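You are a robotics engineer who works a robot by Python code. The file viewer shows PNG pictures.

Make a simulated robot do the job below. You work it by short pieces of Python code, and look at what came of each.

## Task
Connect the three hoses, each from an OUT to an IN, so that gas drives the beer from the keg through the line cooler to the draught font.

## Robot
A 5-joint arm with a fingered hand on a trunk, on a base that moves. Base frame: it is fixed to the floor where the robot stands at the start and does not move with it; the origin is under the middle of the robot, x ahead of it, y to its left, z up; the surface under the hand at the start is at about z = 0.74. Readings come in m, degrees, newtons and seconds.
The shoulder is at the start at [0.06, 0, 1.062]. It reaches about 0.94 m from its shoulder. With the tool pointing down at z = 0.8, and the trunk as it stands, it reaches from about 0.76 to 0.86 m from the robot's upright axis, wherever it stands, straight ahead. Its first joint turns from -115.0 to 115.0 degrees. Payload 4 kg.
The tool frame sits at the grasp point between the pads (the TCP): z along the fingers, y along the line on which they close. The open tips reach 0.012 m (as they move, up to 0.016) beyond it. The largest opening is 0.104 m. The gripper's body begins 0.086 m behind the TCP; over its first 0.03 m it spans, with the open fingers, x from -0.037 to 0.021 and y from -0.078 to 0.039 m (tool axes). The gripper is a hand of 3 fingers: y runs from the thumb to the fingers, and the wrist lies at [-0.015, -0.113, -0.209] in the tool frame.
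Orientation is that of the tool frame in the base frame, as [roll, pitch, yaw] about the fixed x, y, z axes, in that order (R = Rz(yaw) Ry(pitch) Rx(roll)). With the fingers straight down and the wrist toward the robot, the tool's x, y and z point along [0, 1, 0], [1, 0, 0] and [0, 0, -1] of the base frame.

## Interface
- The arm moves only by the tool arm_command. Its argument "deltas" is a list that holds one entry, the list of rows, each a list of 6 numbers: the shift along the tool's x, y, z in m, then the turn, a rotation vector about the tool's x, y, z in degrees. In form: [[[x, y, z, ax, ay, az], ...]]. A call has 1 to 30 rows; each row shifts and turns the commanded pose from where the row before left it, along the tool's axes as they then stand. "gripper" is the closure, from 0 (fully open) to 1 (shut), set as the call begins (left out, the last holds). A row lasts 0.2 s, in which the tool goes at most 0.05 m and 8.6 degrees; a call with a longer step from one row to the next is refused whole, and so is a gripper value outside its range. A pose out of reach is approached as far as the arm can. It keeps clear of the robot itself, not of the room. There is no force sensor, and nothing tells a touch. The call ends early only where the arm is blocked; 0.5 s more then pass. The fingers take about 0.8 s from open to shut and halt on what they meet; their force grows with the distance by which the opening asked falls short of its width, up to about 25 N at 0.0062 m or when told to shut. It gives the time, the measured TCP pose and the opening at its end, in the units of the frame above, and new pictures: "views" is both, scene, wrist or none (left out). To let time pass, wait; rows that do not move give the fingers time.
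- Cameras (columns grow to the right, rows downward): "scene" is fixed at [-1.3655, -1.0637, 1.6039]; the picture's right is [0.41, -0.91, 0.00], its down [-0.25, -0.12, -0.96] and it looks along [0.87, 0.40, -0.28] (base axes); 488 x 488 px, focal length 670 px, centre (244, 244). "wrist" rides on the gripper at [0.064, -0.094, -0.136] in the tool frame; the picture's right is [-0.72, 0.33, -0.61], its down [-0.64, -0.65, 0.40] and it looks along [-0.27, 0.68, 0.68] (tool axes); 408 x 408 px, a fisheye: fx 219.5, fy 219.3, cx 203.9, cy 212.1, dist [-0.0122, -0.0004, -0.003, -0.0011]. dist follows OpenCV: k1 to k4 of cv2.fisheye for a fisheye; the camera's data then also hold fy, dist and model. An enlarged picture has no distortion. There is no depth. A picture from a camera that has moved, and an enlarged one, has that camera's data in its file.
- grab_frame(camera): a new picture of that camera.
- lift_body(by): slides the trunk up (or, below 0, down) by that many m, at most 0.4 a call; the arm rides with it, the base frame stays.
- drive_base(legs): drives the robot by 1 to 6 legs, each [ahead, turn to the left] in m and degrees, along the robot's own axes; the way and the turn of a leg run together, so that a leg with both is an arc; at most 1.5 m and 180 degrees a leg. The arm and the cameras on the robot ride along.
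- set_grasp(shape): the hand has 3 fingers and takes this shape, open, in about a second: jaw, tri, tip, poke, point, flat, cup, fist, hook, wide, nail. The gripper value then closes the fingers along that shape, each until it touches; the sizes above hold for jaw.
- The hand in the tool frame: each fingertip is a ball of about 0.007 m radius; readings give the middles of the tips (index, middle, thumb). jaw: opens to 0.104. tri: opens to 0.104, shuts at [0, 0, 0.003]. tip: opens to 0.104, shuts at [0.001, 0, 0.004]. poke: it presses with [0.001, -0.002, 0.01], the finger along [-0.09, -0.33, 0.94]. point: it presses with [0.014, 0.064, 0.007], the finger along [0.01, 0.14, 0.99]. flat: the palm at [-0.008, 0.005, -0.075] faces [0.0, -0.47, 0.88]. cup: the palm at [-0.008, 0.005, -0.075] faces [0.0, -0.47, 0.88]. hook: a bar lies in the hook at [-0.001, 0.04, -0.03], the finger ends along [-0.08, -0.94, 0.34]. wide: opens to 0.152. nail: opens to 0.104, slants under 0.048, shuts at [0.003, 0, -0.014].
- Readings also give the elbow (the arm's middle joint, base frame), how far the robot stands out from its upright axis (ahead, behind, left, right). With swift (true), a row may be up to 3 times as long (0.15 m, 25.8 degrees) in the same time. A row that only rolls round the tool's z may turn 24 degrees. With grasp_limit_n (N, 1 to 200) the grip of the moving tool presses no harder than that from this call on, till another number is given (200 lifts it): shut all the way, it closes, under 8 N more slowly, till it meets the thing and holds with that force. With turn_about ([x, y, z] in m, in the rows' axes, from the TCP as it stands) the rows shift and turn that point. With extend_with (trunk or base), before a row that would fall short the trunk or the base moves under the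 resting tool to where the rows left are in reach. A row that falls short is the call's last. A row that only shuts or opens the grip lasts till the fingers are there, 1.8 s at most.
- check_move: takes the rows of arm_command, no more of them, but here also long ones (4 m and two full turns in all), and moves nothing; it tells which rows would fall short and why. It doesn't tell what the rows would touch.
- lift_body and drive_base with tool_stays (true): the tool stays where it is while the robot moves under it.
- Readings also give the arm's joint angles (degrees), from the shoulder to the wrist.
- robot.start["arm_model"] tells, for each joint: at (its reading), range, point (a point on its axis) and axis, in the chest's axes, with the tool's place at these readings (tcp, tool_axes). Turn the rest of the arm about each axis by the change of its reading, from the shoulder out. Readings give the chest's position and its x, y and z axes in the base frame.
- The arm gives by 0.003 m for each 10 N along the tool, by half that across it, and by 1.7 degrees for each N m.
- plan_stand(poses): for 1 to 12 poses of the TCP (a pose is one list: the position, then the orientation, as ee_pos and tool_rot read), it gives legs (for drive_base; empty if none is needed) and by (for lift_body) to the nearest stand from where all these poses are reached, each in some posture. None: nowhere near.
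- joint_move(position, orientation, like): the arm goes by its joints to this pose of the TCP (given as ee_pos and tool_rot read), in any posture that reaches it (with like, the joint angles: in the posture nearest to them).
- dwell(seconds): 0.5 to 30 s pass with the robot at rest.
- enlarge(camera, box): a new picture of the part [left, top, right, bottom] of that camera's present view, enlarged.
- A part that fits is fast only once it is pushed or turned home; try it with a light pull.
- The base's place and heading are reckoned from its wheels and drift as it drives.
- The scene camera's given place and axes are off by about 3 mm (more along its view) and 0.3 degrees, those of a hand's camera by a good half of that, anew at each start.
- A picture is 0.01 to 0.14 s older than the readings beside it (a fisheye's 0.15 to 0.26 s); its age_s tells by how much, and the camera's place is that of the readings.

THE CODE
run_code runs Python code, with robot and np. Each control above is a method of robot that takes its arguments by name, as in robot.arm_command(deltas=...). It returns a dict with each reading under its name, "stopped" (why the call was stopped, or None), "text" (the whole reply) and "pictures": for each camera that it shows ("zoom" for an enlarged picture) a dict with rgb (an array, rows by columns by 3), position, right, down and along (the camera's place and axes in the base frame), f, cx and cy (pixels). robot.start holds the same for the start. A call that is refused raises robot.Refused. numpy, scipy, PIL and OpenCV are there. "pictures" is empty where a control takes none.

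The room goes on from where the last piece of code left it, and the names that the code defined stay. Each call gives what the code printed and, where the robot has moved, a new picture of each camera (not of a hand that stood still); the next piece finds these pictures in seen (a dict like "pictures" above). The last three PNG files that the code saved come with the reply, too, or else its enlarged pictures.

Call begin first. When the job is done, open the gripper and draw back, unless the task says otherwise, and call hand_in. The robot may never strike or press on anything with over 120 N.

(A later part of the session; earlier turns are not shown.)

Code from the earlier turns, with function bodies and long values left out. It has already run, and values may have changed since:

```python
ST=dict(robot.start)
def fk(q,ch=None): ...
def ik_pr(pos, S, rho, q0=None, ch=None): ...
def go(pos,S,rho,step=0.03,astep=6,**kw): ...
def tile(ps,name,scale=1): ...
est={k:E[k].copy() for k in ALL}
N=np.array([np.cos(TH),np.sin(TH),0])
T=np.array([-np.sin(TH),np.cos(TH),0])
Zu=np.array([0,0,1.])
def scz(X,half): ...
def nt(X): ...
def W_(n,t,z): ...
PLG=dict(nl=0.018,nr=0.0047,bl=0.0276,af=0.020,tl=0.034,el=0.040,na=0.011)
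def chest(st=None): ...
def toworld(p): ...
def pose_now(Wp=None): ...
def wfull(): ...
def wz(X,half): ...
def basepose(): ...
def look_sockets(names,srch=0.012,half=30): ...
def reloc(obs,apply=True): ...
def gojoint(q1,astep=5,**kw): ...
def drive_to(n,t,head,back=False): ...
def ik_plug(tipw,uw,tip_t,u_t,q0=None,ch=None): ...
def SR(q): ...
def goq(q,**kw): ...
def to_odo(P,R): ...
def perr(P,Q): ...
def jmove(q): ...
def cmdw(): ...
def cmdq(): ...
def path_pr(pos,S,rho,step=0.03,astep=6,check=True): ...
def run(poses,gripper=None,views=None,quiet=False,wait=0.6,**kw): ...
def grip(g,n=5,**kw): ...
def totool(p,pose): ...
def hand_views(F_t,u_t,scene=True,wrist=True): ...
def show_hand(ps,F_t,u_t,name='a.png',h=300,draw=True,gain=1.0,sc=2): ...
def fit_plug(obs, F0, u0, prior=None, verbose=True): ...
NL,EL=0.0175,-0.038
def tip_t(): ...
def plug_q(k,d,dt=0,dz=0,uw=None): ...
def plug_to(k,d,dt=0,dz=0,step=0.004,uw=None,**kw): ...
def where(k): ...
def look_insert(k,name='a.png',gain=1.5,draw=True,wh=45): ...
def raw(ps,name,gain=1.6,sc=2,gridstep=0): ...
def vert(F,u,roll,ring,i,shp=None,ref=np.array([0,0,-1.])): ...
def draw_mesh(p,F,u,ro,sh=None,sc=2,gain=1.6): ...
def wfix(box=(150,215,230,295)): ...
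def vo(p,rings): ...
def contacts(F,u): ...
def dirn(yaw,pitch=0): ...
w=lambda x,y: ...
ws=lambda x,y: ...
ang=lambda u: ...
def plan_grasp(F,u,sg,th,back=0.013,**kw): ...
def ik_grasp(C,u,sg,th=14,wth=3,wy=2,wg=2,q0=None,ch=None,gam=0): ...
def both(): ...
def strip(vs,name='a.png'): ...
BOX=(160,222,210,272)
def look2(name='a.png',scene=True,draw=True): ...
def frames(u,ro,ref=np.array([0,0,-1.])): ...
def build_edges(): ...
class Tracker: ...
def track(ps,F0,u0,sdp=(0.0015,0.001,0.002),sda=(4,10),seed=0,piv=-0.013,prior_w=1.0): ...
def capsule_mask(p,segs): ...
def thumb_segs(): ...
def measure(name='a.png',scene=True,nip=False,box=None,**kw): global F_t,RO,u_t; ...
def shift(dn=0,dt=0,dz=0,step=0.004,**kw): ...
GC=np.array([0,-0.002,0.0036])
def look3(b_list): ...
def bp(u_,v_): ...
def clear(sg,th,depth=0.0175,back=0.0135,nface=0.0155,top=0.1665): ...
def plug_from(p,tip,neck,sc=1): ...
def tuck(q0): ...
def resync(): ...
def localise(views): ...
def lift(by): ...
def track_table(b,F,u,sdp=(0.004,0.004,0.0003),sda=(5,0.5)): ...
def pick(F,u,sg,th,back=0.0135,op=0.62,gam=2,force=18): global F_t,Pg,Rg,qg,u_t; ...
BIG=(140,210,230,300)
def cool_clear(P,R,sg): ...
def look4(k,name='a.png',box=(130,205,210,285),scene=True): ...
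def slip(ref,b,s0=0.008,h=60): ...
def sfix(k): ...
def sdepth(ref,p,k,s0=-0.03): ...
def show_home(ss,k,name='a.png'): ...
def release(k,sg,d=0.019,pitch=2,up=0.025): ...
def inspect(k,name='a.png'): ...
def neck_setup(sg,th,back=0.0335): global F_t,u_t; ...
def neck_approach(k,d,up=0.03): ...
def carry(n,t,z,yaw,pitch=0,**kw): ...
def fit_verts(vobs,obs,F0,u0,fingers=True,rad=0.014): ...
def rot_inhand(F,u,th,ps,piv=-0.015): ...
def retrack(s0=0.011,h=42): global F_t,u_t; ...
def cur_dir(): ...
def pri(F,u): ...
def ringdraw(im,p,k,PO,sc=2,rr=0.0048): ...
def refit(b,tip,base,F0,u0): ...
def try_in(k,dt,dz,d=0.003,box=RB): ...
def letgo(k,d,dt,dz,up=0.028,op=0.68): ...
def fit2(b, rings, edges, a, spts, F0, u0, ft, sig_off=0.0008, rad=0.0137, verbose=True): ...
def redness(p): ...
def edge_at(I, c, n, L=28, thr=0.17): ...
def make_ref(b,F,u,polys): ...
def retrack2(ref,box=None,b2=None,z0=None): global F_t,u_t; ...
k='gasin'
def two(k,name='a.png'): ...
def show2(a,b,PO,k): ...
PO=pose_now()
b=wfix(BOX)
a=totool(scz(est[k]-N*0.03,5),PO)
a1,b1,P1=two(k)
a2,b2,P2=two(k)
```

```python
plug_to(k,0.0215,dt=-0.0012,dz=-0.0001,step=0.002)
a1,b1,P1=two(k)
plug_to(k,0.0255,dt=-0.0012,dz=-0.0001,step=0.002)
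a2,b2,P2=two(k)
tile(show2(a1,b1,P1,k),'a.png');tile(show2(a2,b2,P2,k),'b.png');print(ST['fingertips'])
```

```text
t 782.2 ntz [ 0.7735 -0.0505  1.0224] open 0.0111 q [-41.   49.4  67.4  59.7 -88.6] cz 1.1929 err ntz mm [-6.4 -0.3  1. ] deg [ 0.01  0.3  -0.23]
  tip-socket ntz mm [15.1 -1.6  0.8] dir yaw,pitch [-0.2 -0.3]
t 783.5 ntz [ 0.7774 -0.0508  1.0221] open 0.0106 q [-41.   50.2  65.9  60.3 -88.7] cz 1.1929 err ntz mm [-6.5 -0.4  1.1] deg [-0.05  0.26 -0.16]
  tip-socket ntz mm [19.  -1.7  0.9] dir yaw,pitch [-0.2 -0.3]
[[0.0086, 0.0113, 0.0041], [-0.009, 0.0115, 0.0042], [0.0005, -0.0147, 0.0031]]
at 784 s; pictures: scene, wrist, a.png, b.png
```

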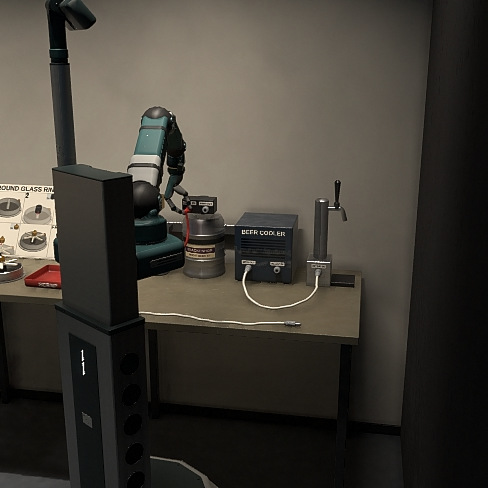

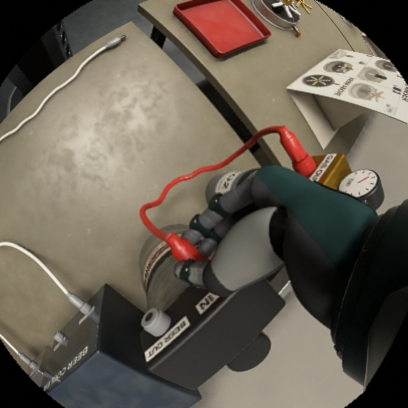

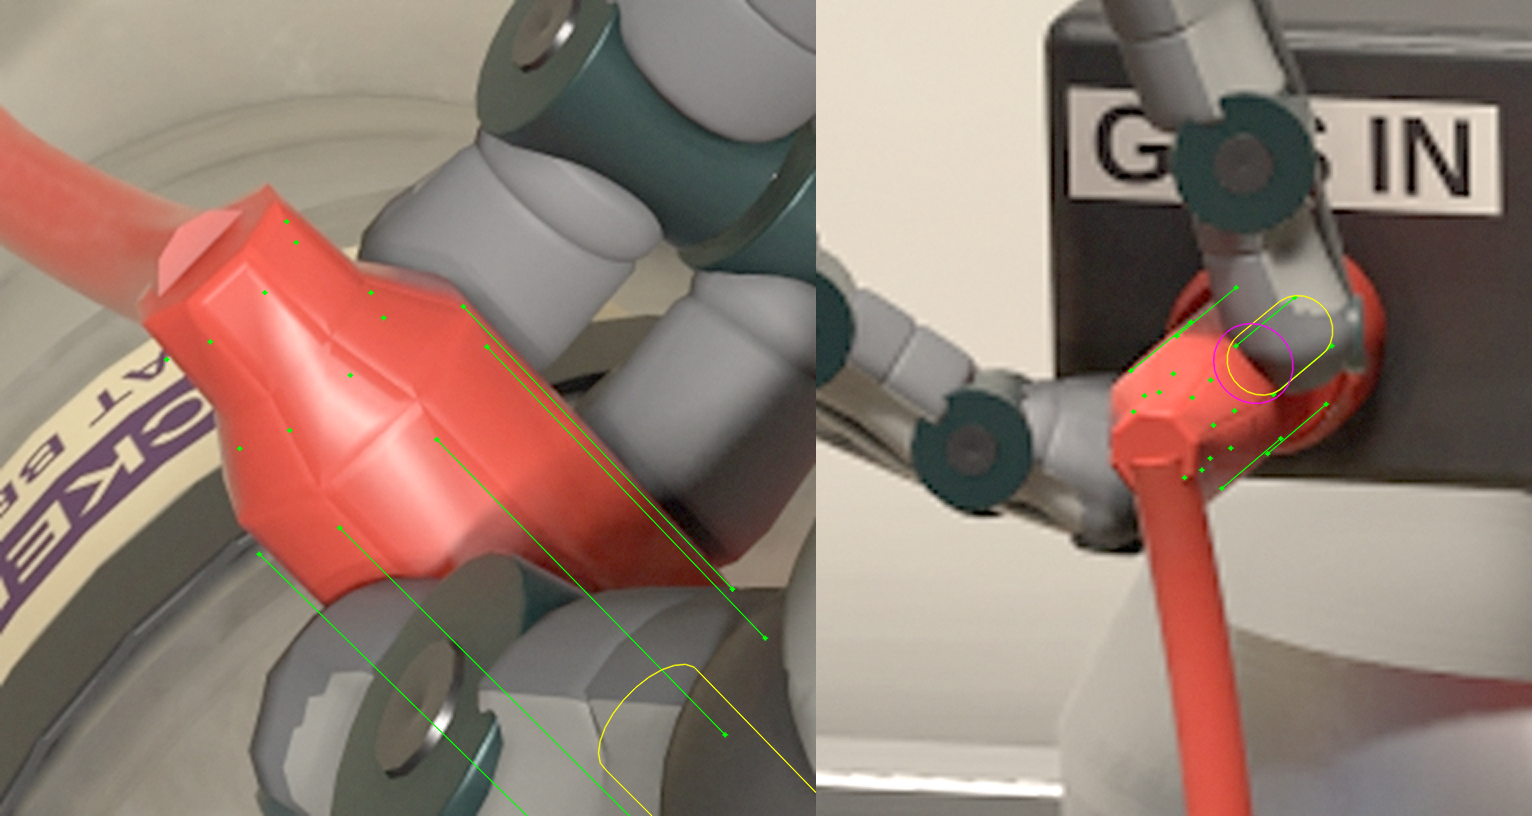

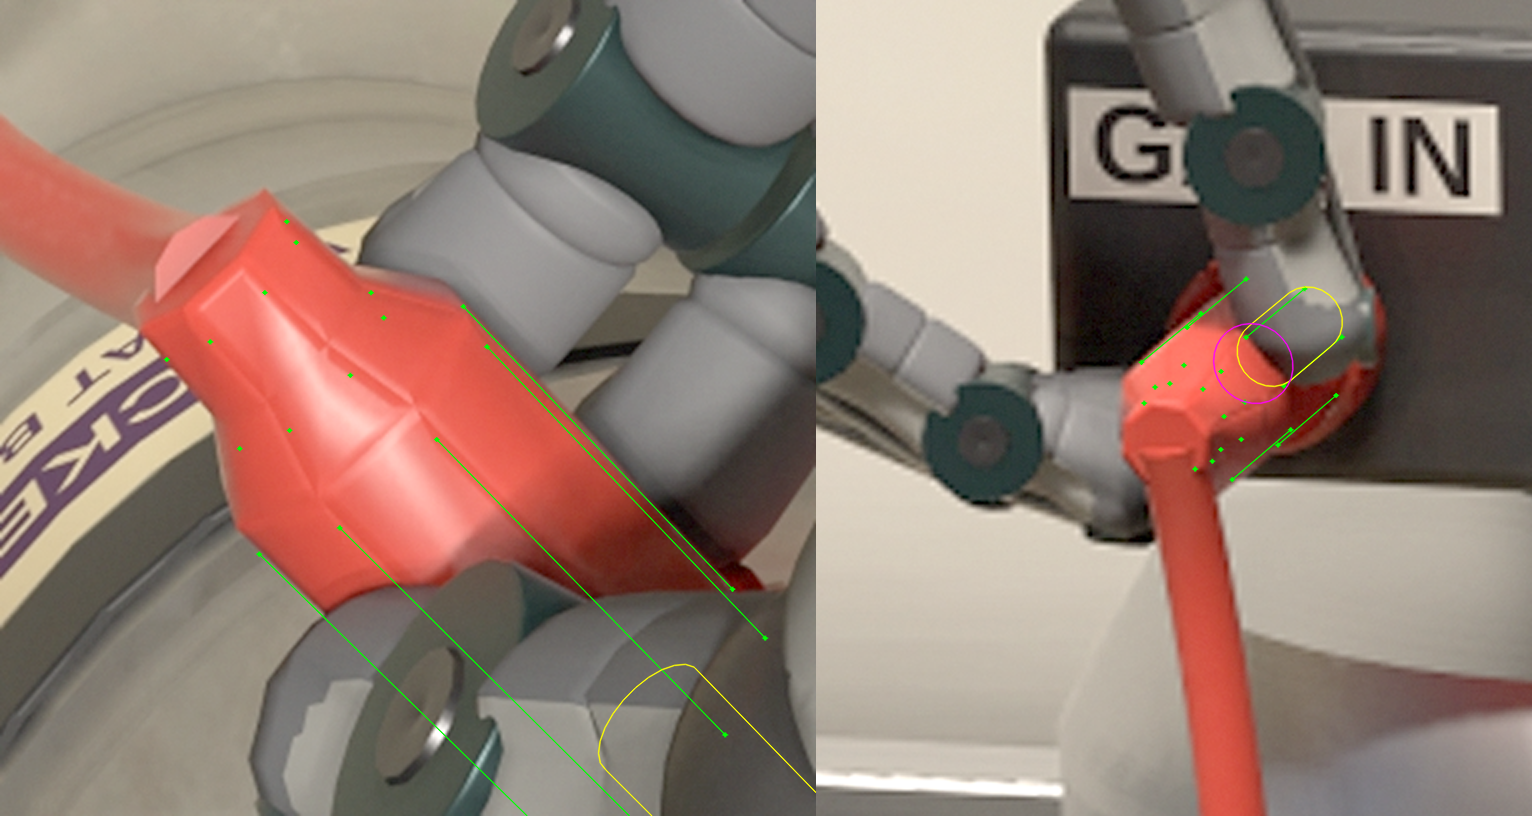

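```python
plug_to(k,0.028,dt=-0.0012,dz=-0.0001,step=0.0015)
a1,b1,P1=two(k)
plug_to(k,0.020,dt=-0.0012,dz=0.0,step=0.003)
a2,b2,P2=two(k)
plug_to(k,0.015,dt=-0.0012,dz=0.0,step=0.002)
a3,b3,P3=two(k)
tile([show2(a_,b_,P_,k)[1][150:650,100:650] for a_,b_,P_ in ((a1,b1,P1),(a2,b2,P2),(a3,b3,P3))],'a.png');raw([b1,b2,b3],'b.png',sc=1);print(ST['fingertips'])
```

```text
t 785.0 ntz [ 0.7792 -0.0514  1.0236] open 0.0109 q [-41.   50.7  65.   60.8 -88.8] cz 1.1925 err ntz mm [-6.7 -0.4  1.5] deg [-0.07  0.42 -0.15]
  tip-socket ntz mm [21.3 -1.7  1.2] dir yaw,pitch [-0.1 -0.4]
t 786.4 ntz [ 0.7775 -0.0507  1.0235] open 0.011 q [-41.   49.4  67.1  59.4 -88.8] cz 1.1914 err ntz mm [-0.6 -0.   1.2] deg [ 0.03 -0.09 -0.08]
  tip-socket ntz mm [19.4 -1.3  1.2] dir yaw,pitch [-0.1  0.1]
t 787.8 ntz [ 0.7752 -0.0525  1.0225] open 0.0104 q [-41.   48.7  68.4  58.6 -88.8] cz 1.1912 err ntz mm [ 2.8 -1.4  0.2] deg [ 0.03 -0.21 -0.12]
  tip-socket ntz mm [17.8 -2.6  0.3] dir yaw,pitch [-0.1  0.2]
[[0.0079, 0.011, 0.0038], [-0.0089, 0.0096, 0.0032], [0.0, -0.0156, 0.003]]
at 788 s; pictures: scene, wrist, a.png, b.png
```

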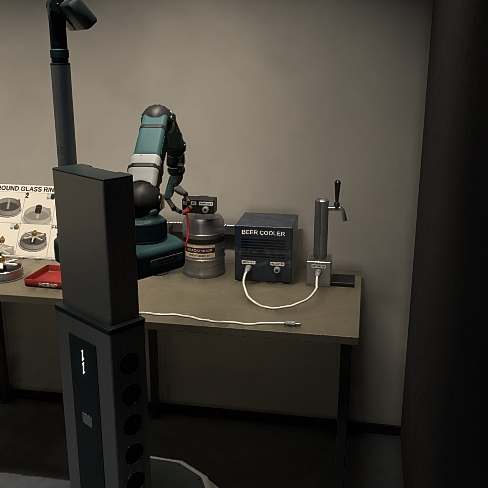

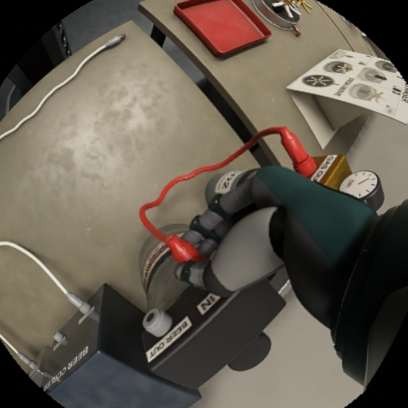

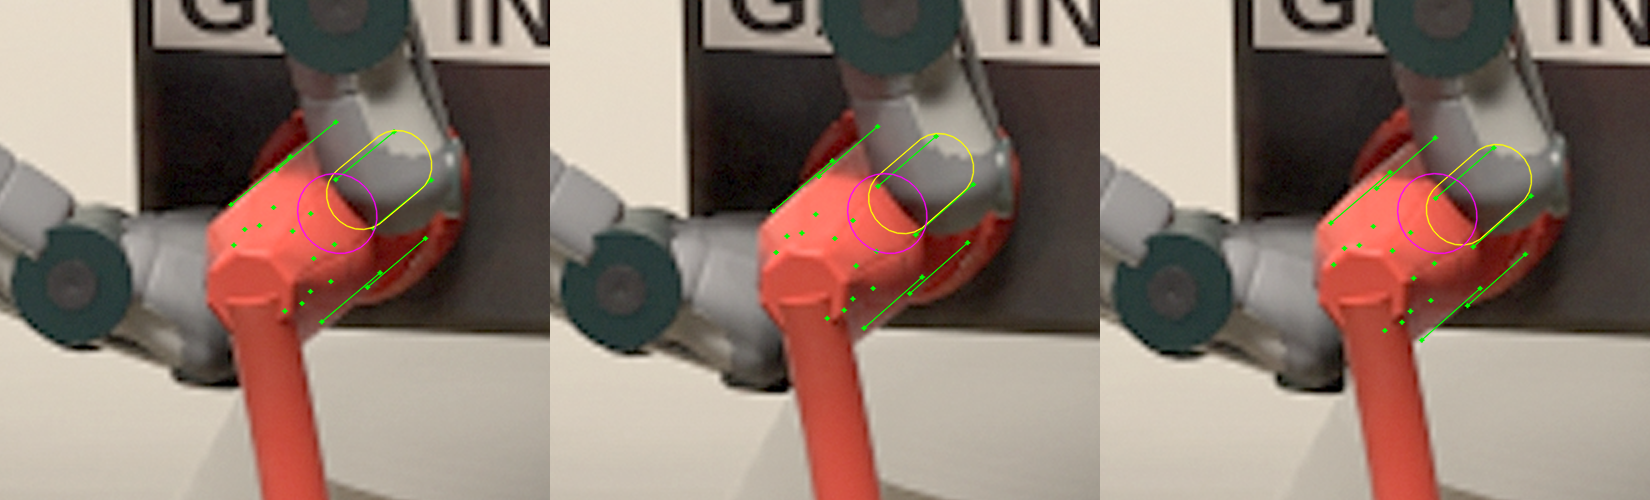

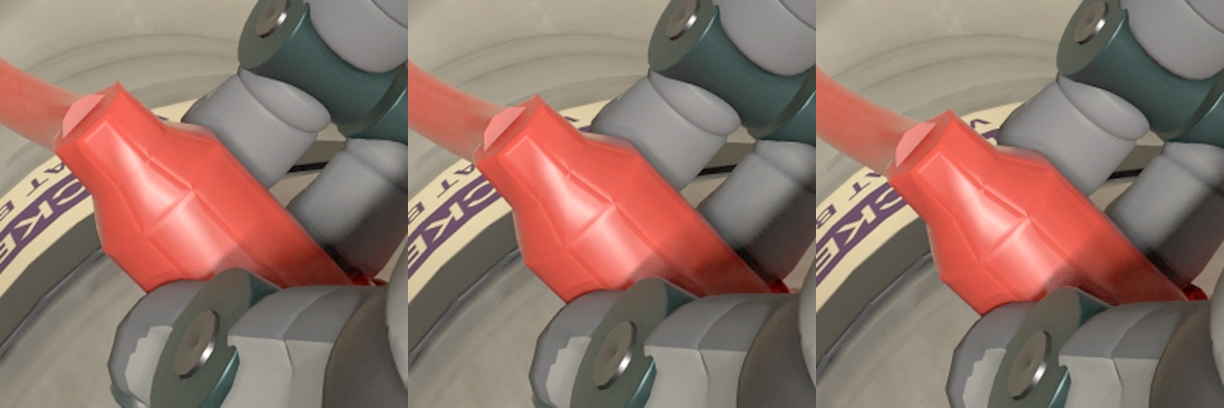

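```python
letgo('gasin',0.019,-0.0012,0.0)
go(W_(0.68,-0.06,1.08),165,0,step=0.03,astep=8,wait=0,quiet=True)
go(W_(0.715,-0.075,1.075),176,95,step=0.03,astep=8)
g2=wz(est['gasin']-N*0.01,28);g3=wz(est['gasout']-N*0.01,22)
raw([g2,g3],'a.png',sc=2)
```

```text
tip-socket ntz mm [18.9 -2.2  0.9] dir yaw,pitch [-0.2  0.1]
open 0.0338 [[0.0093, 0.0241, 0.0049], [-0.0079, 0.0229, 0.0034], [0.0002, -0.0239, 0.0033]] 
t 794.4 ntz [ 0.7227 -0.0317  1.0528] open 0.0338 q [-43.6  38.   82.3  55.6 -88.8] cz 1.1921 err ntz mm [-2.6  1.9 -1. ] deg [-0.04 -0.1   0.17]
t 801.3 ntz [ 0.7134 -0.074   1.0745] open 0.0338 q [-32.3  29.6  93.3  53.2  94.9] cz 1.1921 err ntz mm [-1.4  0.8 -1.3] deg [-0.03  0.09  0.19]
at 801 s; pictures: scene, wrist, a.png
```

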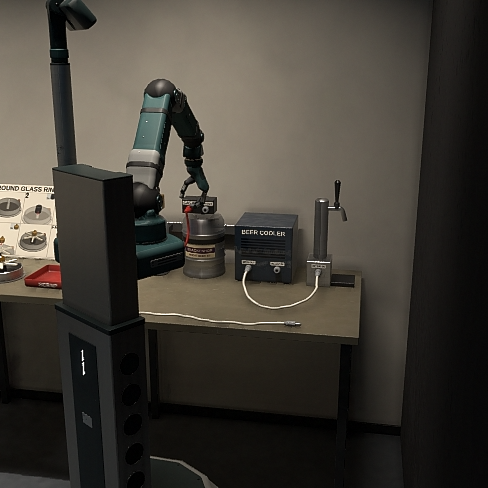

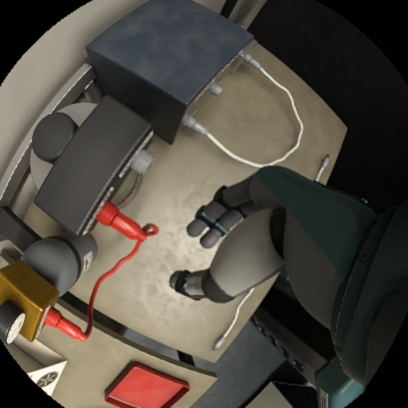

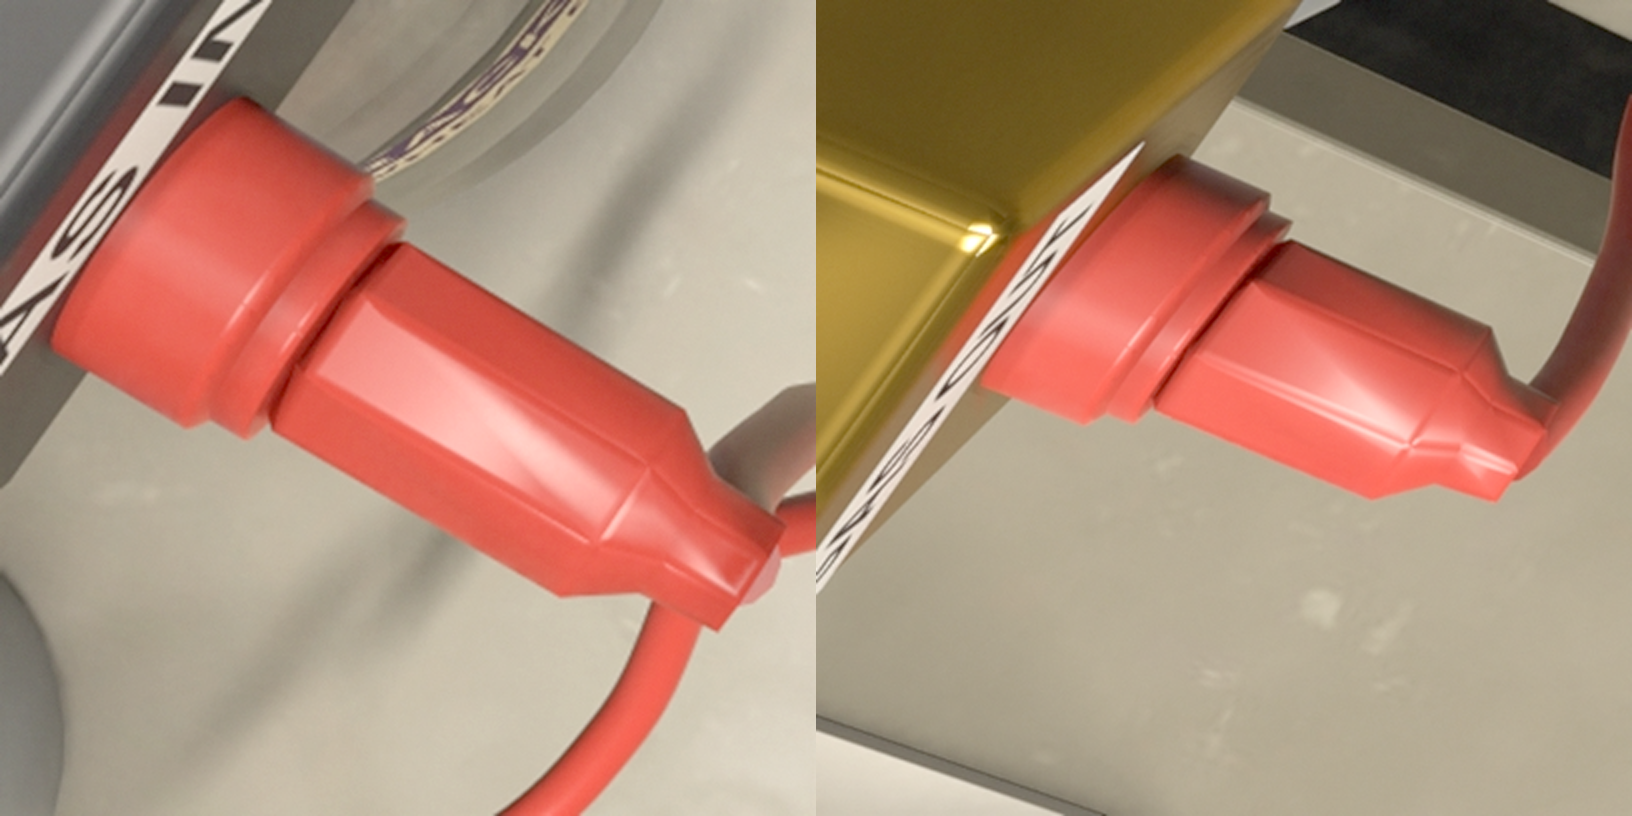

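```python
PLG['nr']=0.0047
go(W_(0.58,-0.2,1.03),160,30,step=0.03,astep=8,wait=0,quiet=True)
F=W_(0.4275,-0.505,0.7494);u=-T.copy()
for th in (9,15,20,25): qg=plan_grasp(F,u,-1,th,back=0.0135,wth=0.3,wy=8,wg=0.5,gam=2)
for th in (14,12,10,8,6,4):
    t_=np.radians(th);ut=np.array([-np.cos(t_),0,np.sin(t_)]);Ft=GC+ut*0.0145;o=[]
    for d in (0.003,0.012,0.020):
        q,e=ik_plug(est['coolin']+N*d,N,Ft+NL*ut,ut);o.append(cool_clear(*fk(q),-1))
    print(th,np.round(q,1),round(e,3),o)
qg=plan_grasp(F,u,-1,20,back=0.0135,wth=0.3,wy=8,wg=0.5,gam=2);Pg,Rg=fk(qg)
go(W_(0.44,-0.45,0.92),*SR(qg),step=0.03,astep=8,wait=0,quiet=True)
goq(ik_pr(Pg+[0,0,0.06],*SR(qg))[0],gripper=0.4)
b=wz(F-u*0.01,40)
tile([draw_mesh(b,F,u,0.39)],'a.png')
```

```text
[ 23.3495  63.0475 116.7412 -39.0337 -11.5643] {'yawmis': 47.6, 'gamma': 1.7, 'theta': 9.1, 'ok': 1.0, 'e': 0.0} TCP [ 0.4291 -0.4926  0.7522] ball z [0.7473, 0.7496, 0.7488]
[ 22.5116  63.2874 117.407  -41.4814 -21.1334] {'yawmis': 39.2, 'gamma': 1.8, 'theta': 15.1, 'ok': 1.0, 'e': 0.0} TCP [ 0.4295 -0.492   0.7531] ball z [0.7473, 0.7516, 0.7497]
[ 21.8635  63.7931 118.1642 -44.5648 -28.5209] {'yawmis': 32.9, 'gamma': 1.8, 'theta': 20.1, 'ok': 1.0, 'e': 0.0} TCP [ 0.4297 -0.4915  0.7538] ball z [0.7473, 0.7532, 0.7504]
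[ 21.2765  64.6057 118.99   -48.4446 -35.3155] {'yawmis': 27.2, 'gamma': 1.9, 'theta': 25.0, 'ok': 1.0, 'e': 0.0} TCP [ 0.4299 -0.4911  0.7544] ball z [0.7473, 0.7548, 0.7512]
14 [ -11.5   75.9   56.    36.1 -121. ] 0.0 [np.float64(28.7), np.float64(19.7), np.float64(11.7)]
12 [ -11.5   77.3   52.7   39.7 -119.6] 0.0 [np.float64(24.7), np.float64(15.7), np.float64(7.7)]
10 [ -11.5   78.8   49.    43.5 -118.3] 0.0 [np.float64(20.4), np.float64(11.6), np.float64(3.8)]
8 [ -11.5   80.7   44.9   47.5 -116.9] 0.0 [np.float64(15.2), np.float64(6.5), np.float64(-0.8)]
6 [ -11.5   82.9   40.2   51.8 -115.7] 0.0 [np.float64(10.1), np.float64(1.6), np.float64(-4.8)]
4 [ -11.5   85.6   34.4   56.5 -114.4] 0.0 [np.float64(5.1), np.float64(-2.8), np.float64(-9.4)]
[ 21.8635  63.7931 118.1642 -44.5648 -28.5209] {'yawmis': 32.9, 'gamma': 1.8, 'theta': 20.1, 'ok': 1.0, 'e': 0.0} TCP [ 0.4297 -0.4915  0.7538] ball z [0.7473, 0.7532, 0.7504]
t 809.6 ntz [ 0.4272 -0.4916  0.8129] open 0.0609 q [ 22.   53.1 124.6 -40.1 -28.8] cz 1.1921 err ntz mm [-1.9  0.4 -0.3] deg [0.05 0.3  0.1 ]
at 810 s; pictures: scene, wrist, a.png
```

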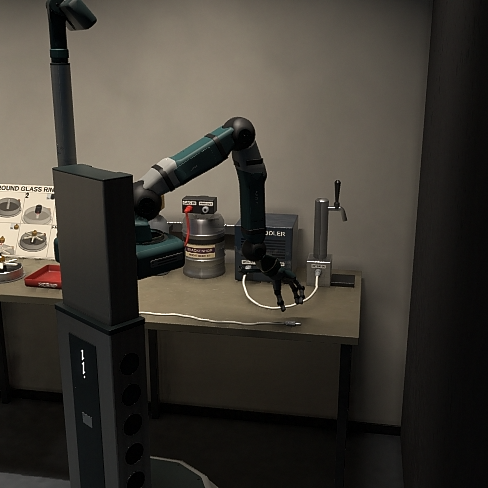

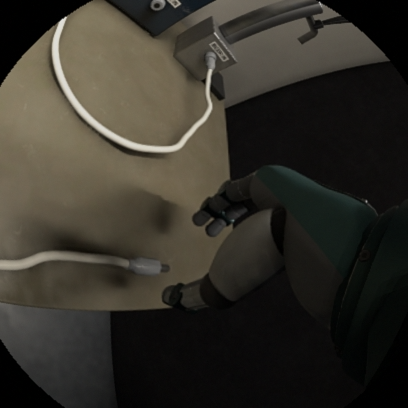

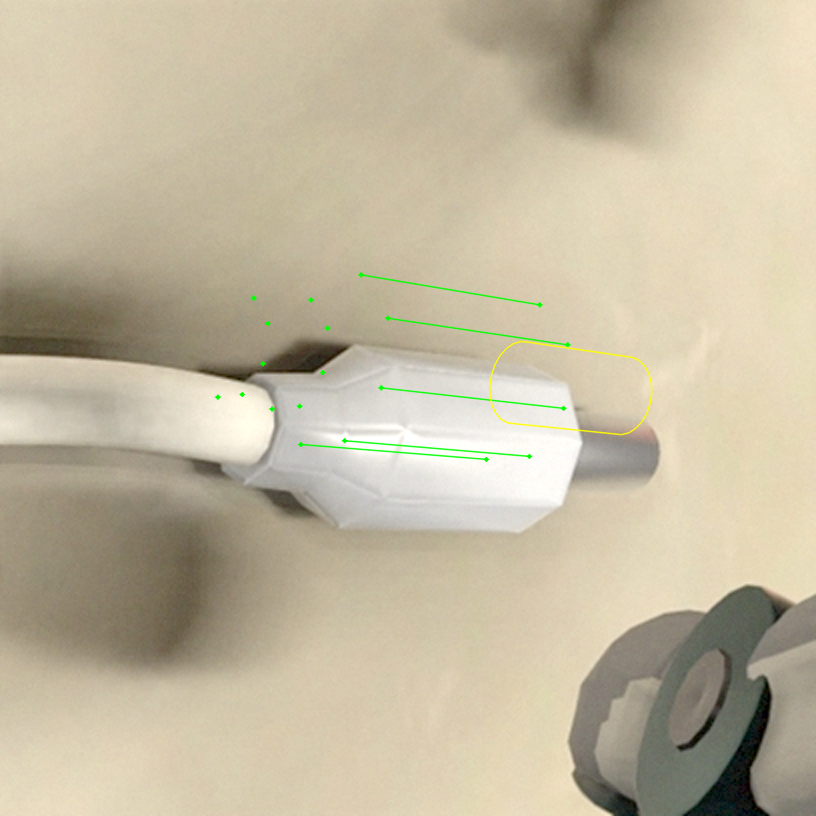

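```python
F,u=plug_from(b,(640,448),(248,429),2)
F,u,ro=track_table(b,F,u);tile([draw_mesh(b,F,u,ro)],'c.png')
qg=plan_grasp(F,u,-1,20,back=0.013,wth=0.3,wy=8,wg=0.5,gam=2);Pg,Rg=fk(qg)
goq(ik_pr(Pg+[0,0,0.022],*SR(qg))[0],gripper=0.55,step=0.01,quiet=True,wait=0)
go(Pg,*SR(qg),step=0.005)
v0=wfix(BIG)
grip(1.0,n=6,grasp_limit_n=8)
v1=wfix(BIG)
raw([v0,v1],'a.png',sc=2)
```

```text
F [ 0.4209 -0.5079  0.7494] dir -88.2 len 56.3
track score 88.5 F [ 0.5278 -0.3943  0.7493] u [ 0.2501 -0.9682 -0.0067] roll 3.2 tip [ 0.5322 -0.4113  0.7491]
[ 0.4203 -0.5074  0.7493] -89.1
[ 22.8014  63.7532 118.4492 -44.7695 -28.4394] {'yawmis': 34.8, 'gamma': 1.8, 'theta': 20.1, 'ok': 1.0, 'e': 0.0} TCP [ 0.4223 -0.4945  0.7538] ball z [0.7473, 0.7532, 0.7504]
t 813.0 ntz [ 0.4214 -0.4954  0.7545] open 0.0464 q [ 22.8  63.5 118.5 -44.5 -28.6] cz 1.1921 err ntz mm [-0.6 -0.8  0.5] deg [-0.04  0.19  0.11]
open 0.0145 [[0.0094, 0.0086, 0.0043], [-0.0089, 0.0148, 0.0023], [-0.0001, -0.0186, 0.0024]]
at 816 s; pictures: scene, wrist, c.png, a.png
```

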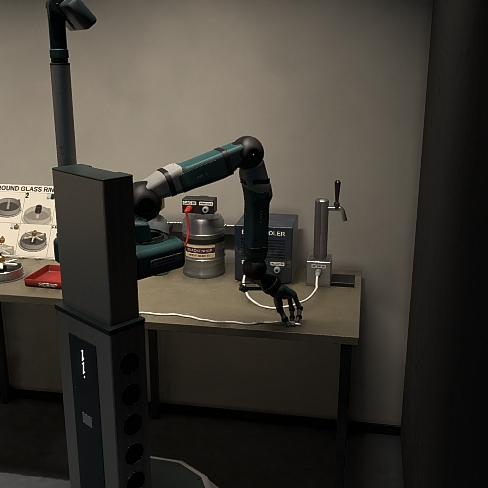

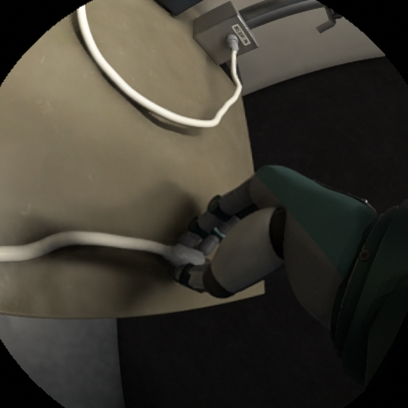

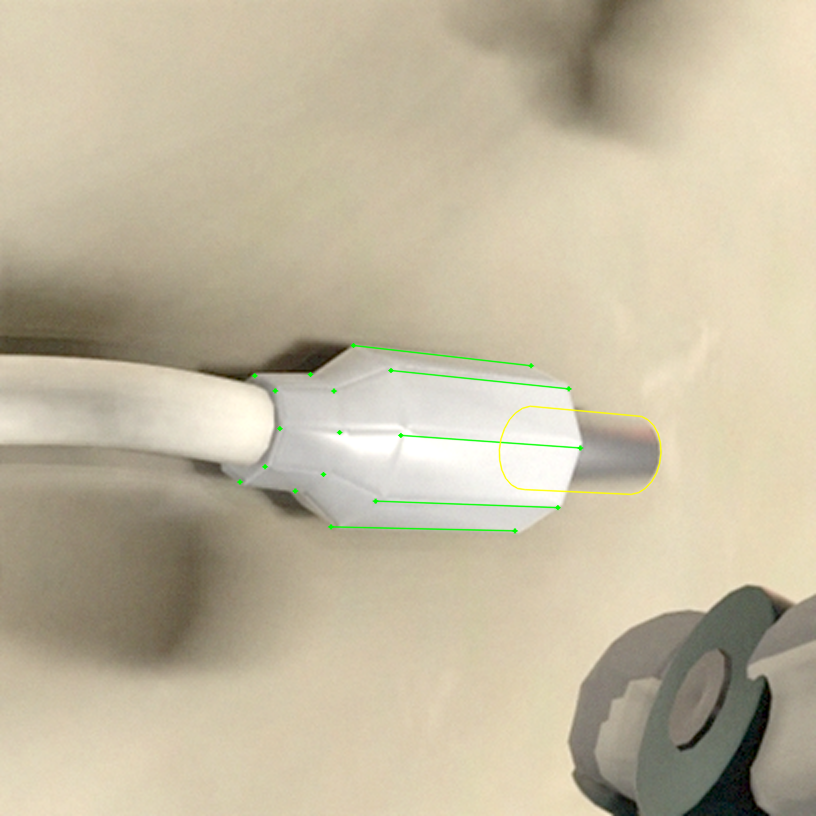

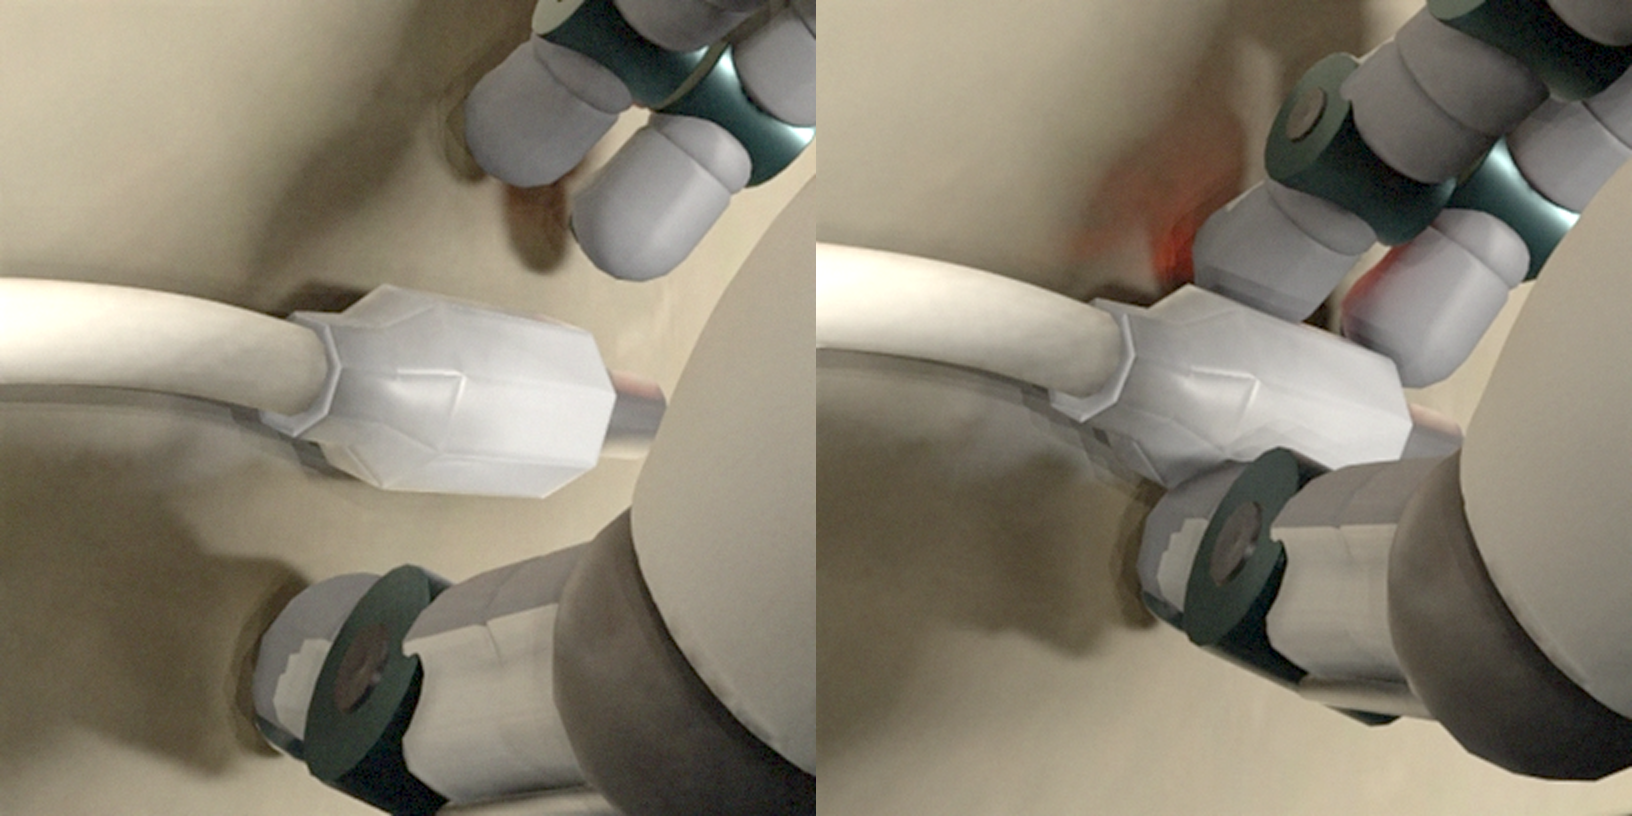

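```python
P,R=pose_now();u_t=R.T@dirn(-101,0);F_t=np.array([0,-0.0035,0.0045])+u_t*0.0135;print(u_t)
ft=np.array(ST['fingertips'])
for yaw in (-115,-122,-130):
    q,e=ik_plug(W_(0.445,-0.485,0.7494)+dirn(yaw,0)*0.031,dirn(yaw,0),tip_t(),u_t,cmdq());P2,R2=fk(q)
    print(yaw,np.round(q,1),round(e,3),np.round([(P2+R2@f)[2] for f in ft],4))
```

```text
[-0.8684  0.3866  0.3105]
-115 [ 21.9  80.5 117.2 -89.5  -2.4] 0.0 [0.7561 0.762  0.7425]
-122 [  23.3   97.2  103.8 -115.5   10.4] 7.284 [0.7612 0.7641 0.738 ]
-130 [  23.8   97.4  104.2 -116.2   10.5] 20.625 [0.7613 0.7641 0.738 ]
at 816 s; pictures: none, as the robot has not moved
```

```python
S_,r_=SR(qg)
go(Pg+Zu*0.012,S_,r_,step=0.004,wait=0,quiet=True)
go(W_(0.45,-0.485,0.766),143.5,-2,step=0.006,astep=4,wait=0,quiet=True)
go(W_(0.45,-0.485,0.7565),143.5,-2,step=0.003)
v0=wfix(BIG)
grip(0.62,n=4)
v1=wfix(BIG)
go(W_(0.45,-0.485,0.812),143.5,-12,step=0.012,gripper=0.45)
raw([v0,v1],'b.png',sc=1)
b=wz(W_(0.45,-0.485,0.75),40)
raw([b],'a.png')
```

```text
t 820.8 ntz [ 0.4499 -0.4839  0.7586] open 0.0166 q [ 21.5  61.5 115.5 -33.6  -2.2] cz 1.1921 err ntz mm [-0.1  0.3  1.7] deg [-0.1   0.04  0.2 ]
open 0.0398 [[0.0094, 0.0263, 0.0045], [-0.0078, 0.0277, 0.003], [0.0008, -0.0272, 0.0038]] 
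t 825.2 ntz [ 0.4509 -0.4875  0.8136] open 0.0564 q [ 20.9  52.1 120.2 -29.  -12. ] cz 1.1921 err ntz mm [ 0.4 -3.   1.3] deg [-0.15 -0.09 -0.15]
at 825 s; pictures: scene, wrist, b.png, a.png
```

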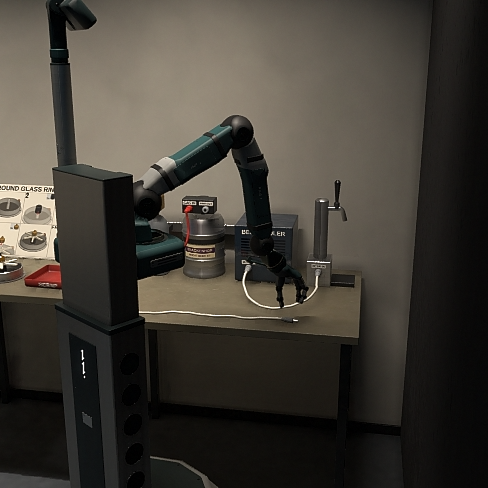

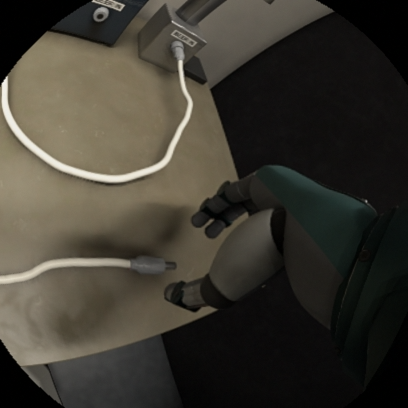

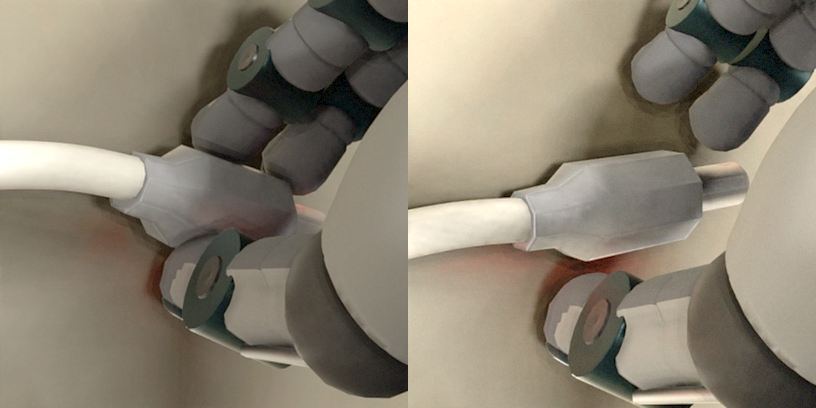

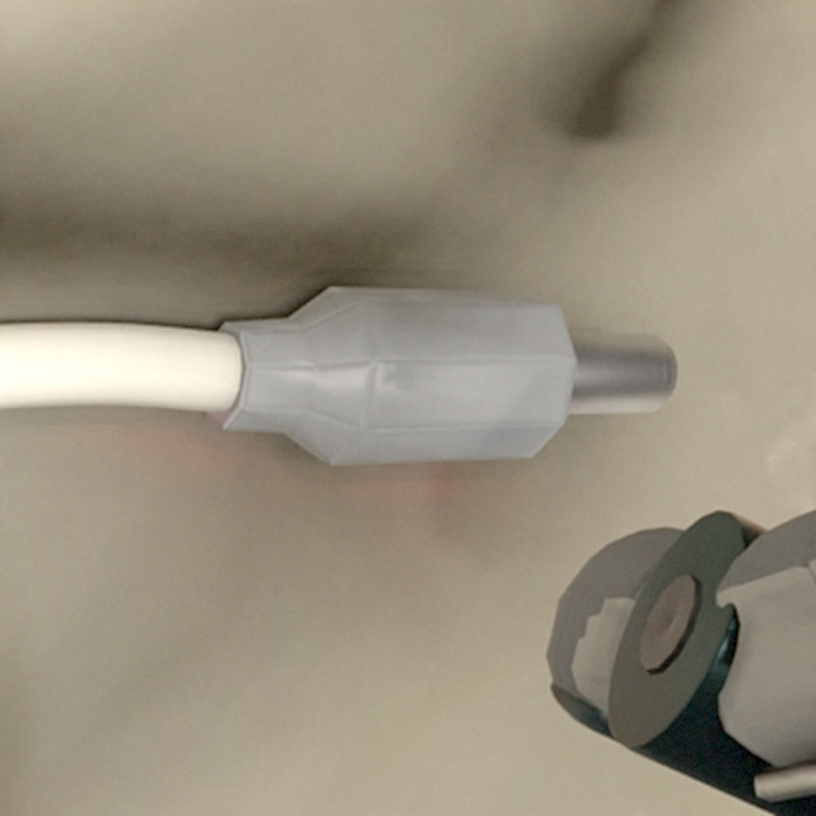

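```python
FR,uR=plug_from(b,(664,371),(222,375),2)
FR,uR,ro=track_table(b,FR,uR)
tuck(-62)
drive_to(0.09,-0.345,-35)
lift(0.06)
obs=localise([((0.62,-0.14,1.03),130,30,['kegout']),((0.66,-0.24,1.05),135,0,['kegout']),((0.60,-0.36,0.90),135,20,['coolin','kegout']),((0.62,-0.46,0.88),135,0,['coolin'])])
reloc(obs)
```

```text
F [ 0.448  -0.497   0.7494] dir -98.5 len 57.0
track score 88.5 F [ 0.5521 -0.3772  0.7492] u [ 0.0782 -0.9969 -0.0058] roll 41.3 tip [ 0.5535 -0.3947  0.7491]
[ 0.4479 -0.4965  0.7492] -99.1
t 832.1 ntz [0.5457 0.1272 1.218 ] open 0.0567 q [-61.8  -8.3 121.9  28.4  -0.4] cz 1.1921 err ntz mm [-0.2 -1.8  1.6] deg [-0.19 -0.09  0.1 ]
[[0, -60.813013216429226], [0.2820693407665129, 0], [0, 59.26258003647075]]
t 839.3 pos [0.5454, -0.0714, 1.2184] rot [179.0, 0.1, 126.3] open 0.0567 q [-61.8  -8.2 121.7  28.5  -0.2] chest [0.1407, -0.3199, 1.1914] base [0.1395, -0.3169, -25.5] 
base [  0.073  -0.348 -37.237]
lift [0.1412, -0.3192, 1.2521] None
t 841.6 pos [0.5448, -0.0704, 1.2788] rot [179.0, 0.0, 126.3] open 0.0567 q [-61.9  -8.2 121.9  28.4  -0.1] chest [0.141, -0.3193, 1.2521] base [0.1395, -0.3169, -25.6] 
  err [-0.7005 -0.3125 -0.3104] [-0.047   0.0604  0.0036]
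reloc dx,dy mm [11.7828  2.8176] deg 0.16950659568880183 res [('kegout', 0.2), ('kegout', 0.6), ('coolin', 0.2), ('coolin', 0.2)]
base [  0.085  -0.348 -37.137]
at 853 s; pictures: scene, wrist, a.png
```

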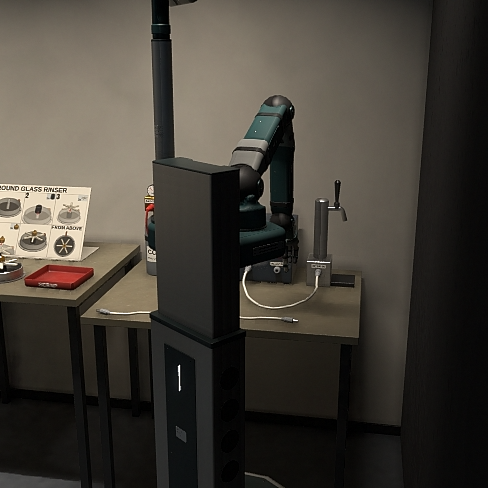

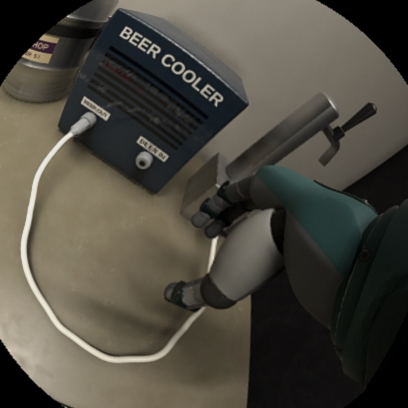

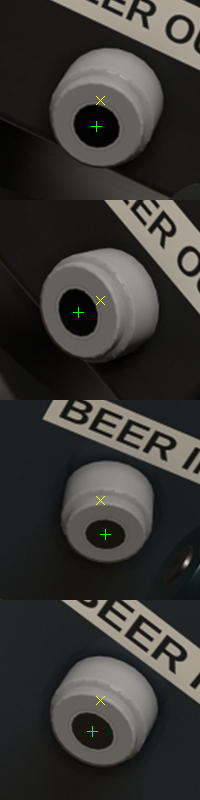

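```python
go(W_(0.66,-0.46,0.90),165,70,step=0.03,astep=8,wait=0,quiet=True)
go(W_(0.71,-0.475,0.875),174,88,step=0.02,astep=6)
g4=wz(est['font']-N*0.008,20);print(nt(g4['position']))
go(W_(0.71,-0.35,0.875),174,98,step=0.02,astep=6)
g5=wz(est['coolout']-N*0.008,20);print(nt(g5['position']))
raw([g4,g5],'a.png',sc=2)
```

```text
t 857.5 ntz [ 0.7091 -0.4755  0.8744] open 0.0567 q [-24.7  61.3  85.   27.8  88.2] cz 1.2521 err ntz mm [-1.1 -0.7 -0.2] deg [ 0.03  0.05 -0.12]
[ 0.7539 -0.4901  1.0493]
t 859.9 ntz [ 0.708  -0.3513  0.8734] open 0.0567 q [-37.3  60.1  88.3  25.6  98.1] cz 1.2521 err ntz mm [-2.1 -0.7 -1.4] deg [-0.    0.09 -0.02]
[ 0.7533 -0.366   1.0479]
at 860 s; pictures: scene, wrist, a.png
```

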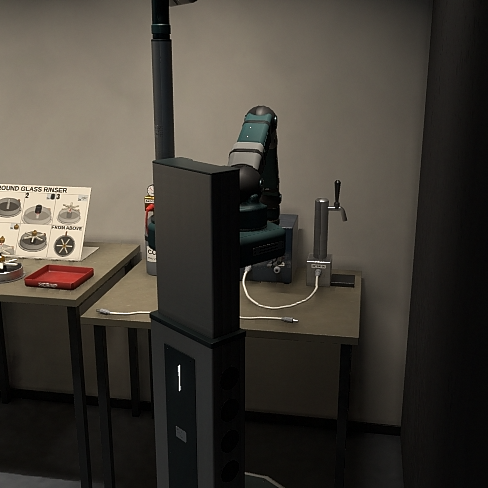

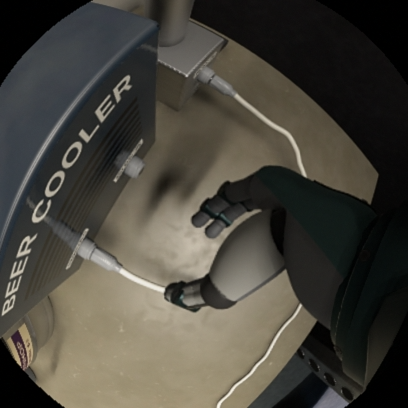

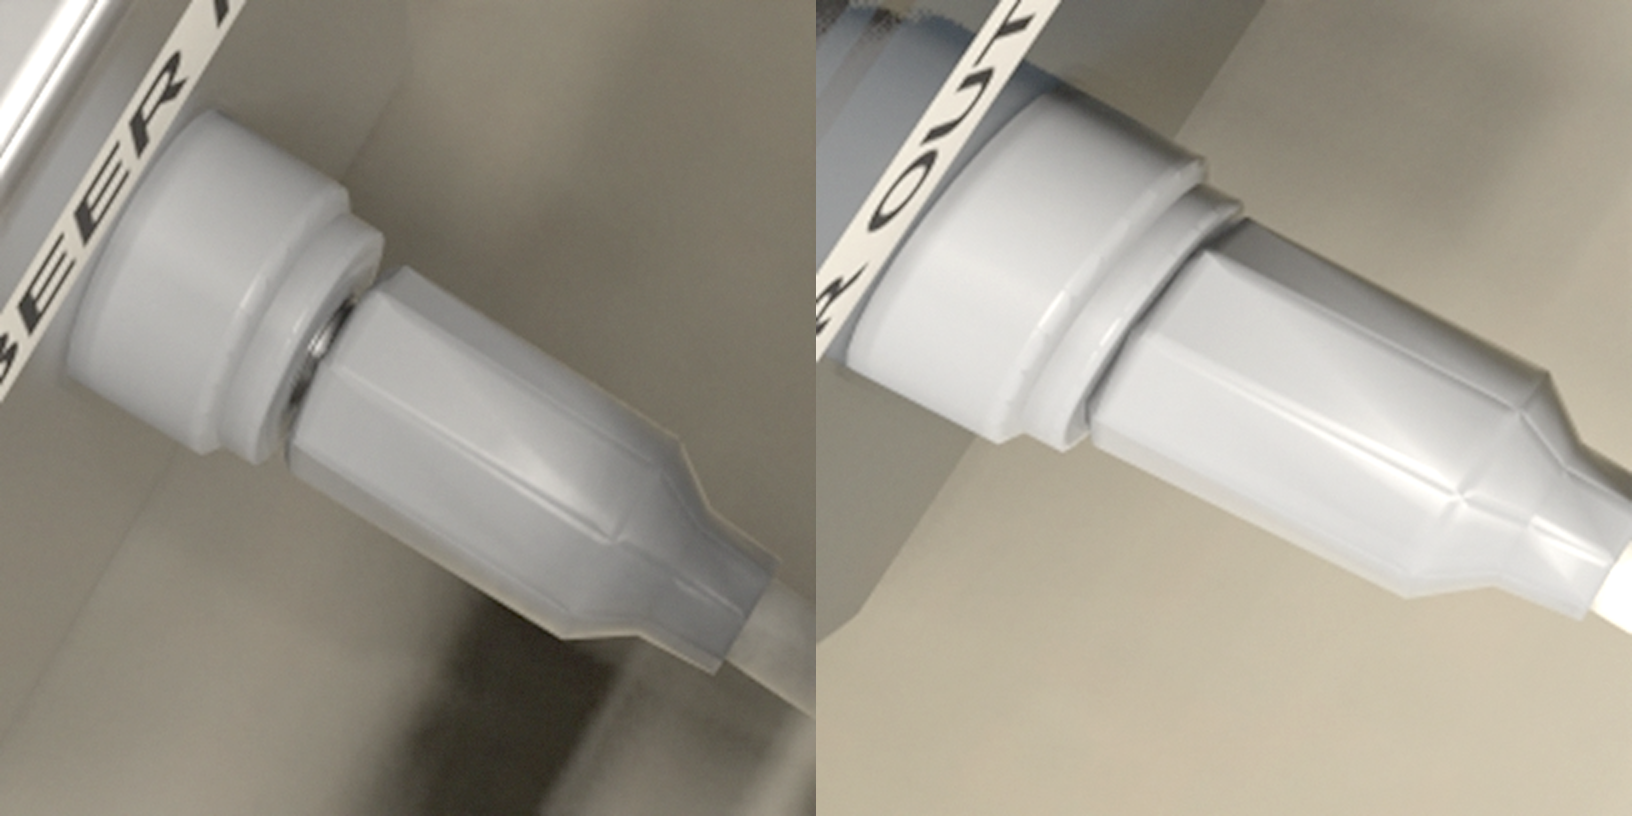

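```python
k='font'
def body_setup(sg,th,back=0.015):
    global F_t,u_t
    t=np.radians(th);u_t=np.array([sg*np.cos(t),0,np.sin(t)]);F_t=GC+u_t*back
body_setup(-1,14)
q=plug_q(k,0.016);P,R=fk(q);print(q,nt(P),nt(R[:,2]))
go(W_(0.64,-0.44,0.93),160,30,step=0.03,astep=8,wait=0,quiet=True,gripper=0.64)
go(W_(0.66,-0.50,0.90),160,-70,step=0.03,astep=8,wait=0,quiet=True)
go(P-R[:,2]*0.035-N*0.03,*SR(q),step=0.015,astep=6,wait=0,quiet=True)
neck_approach(k,0.016)
a1,b1,P1=two(k)
tile(show2(a1,b1,P1,k),'a.png')
```

```text
[ -26.6053   82.5281   53.0598   33.07   -109.2756] [ 0.7747 -0.5422  0.8008] [ 0.2419 -0.623  -0.7439]
[ -26.611    82.5558   53.0129   33.0969 -109.2698]
t 869.4 pos [0.8448, -0.3559, 0.8226] rot [-139.3, 10.8, -158.1] open 0.0371 q [ -28.1   76.9   61.1   30.6 -109.1] chest [0.1411, -0.3193, 1.2521] base [0.1395, -0.3169, -25.6] 
  err [-0.5488 -0.0222 -0.7168] [ 0.0636 -0.0849 -0.1882]
t 873.2 ntz [ 0.7738 -0.5424  0.8013] open 0.0371 q [ -26.6   82.3   53.4   32.9 -109.5] cz 1.2521 err ntz mm [-0.3 -0.4  0.1] deg [-0.04 -0.04  0.2 ]
  tip-socket ntz mm [15.7 -0.2  0.1] dir yaw,pitch [0.2 0. ]
at 873 s; pictures: scene, wrist, a.png
```

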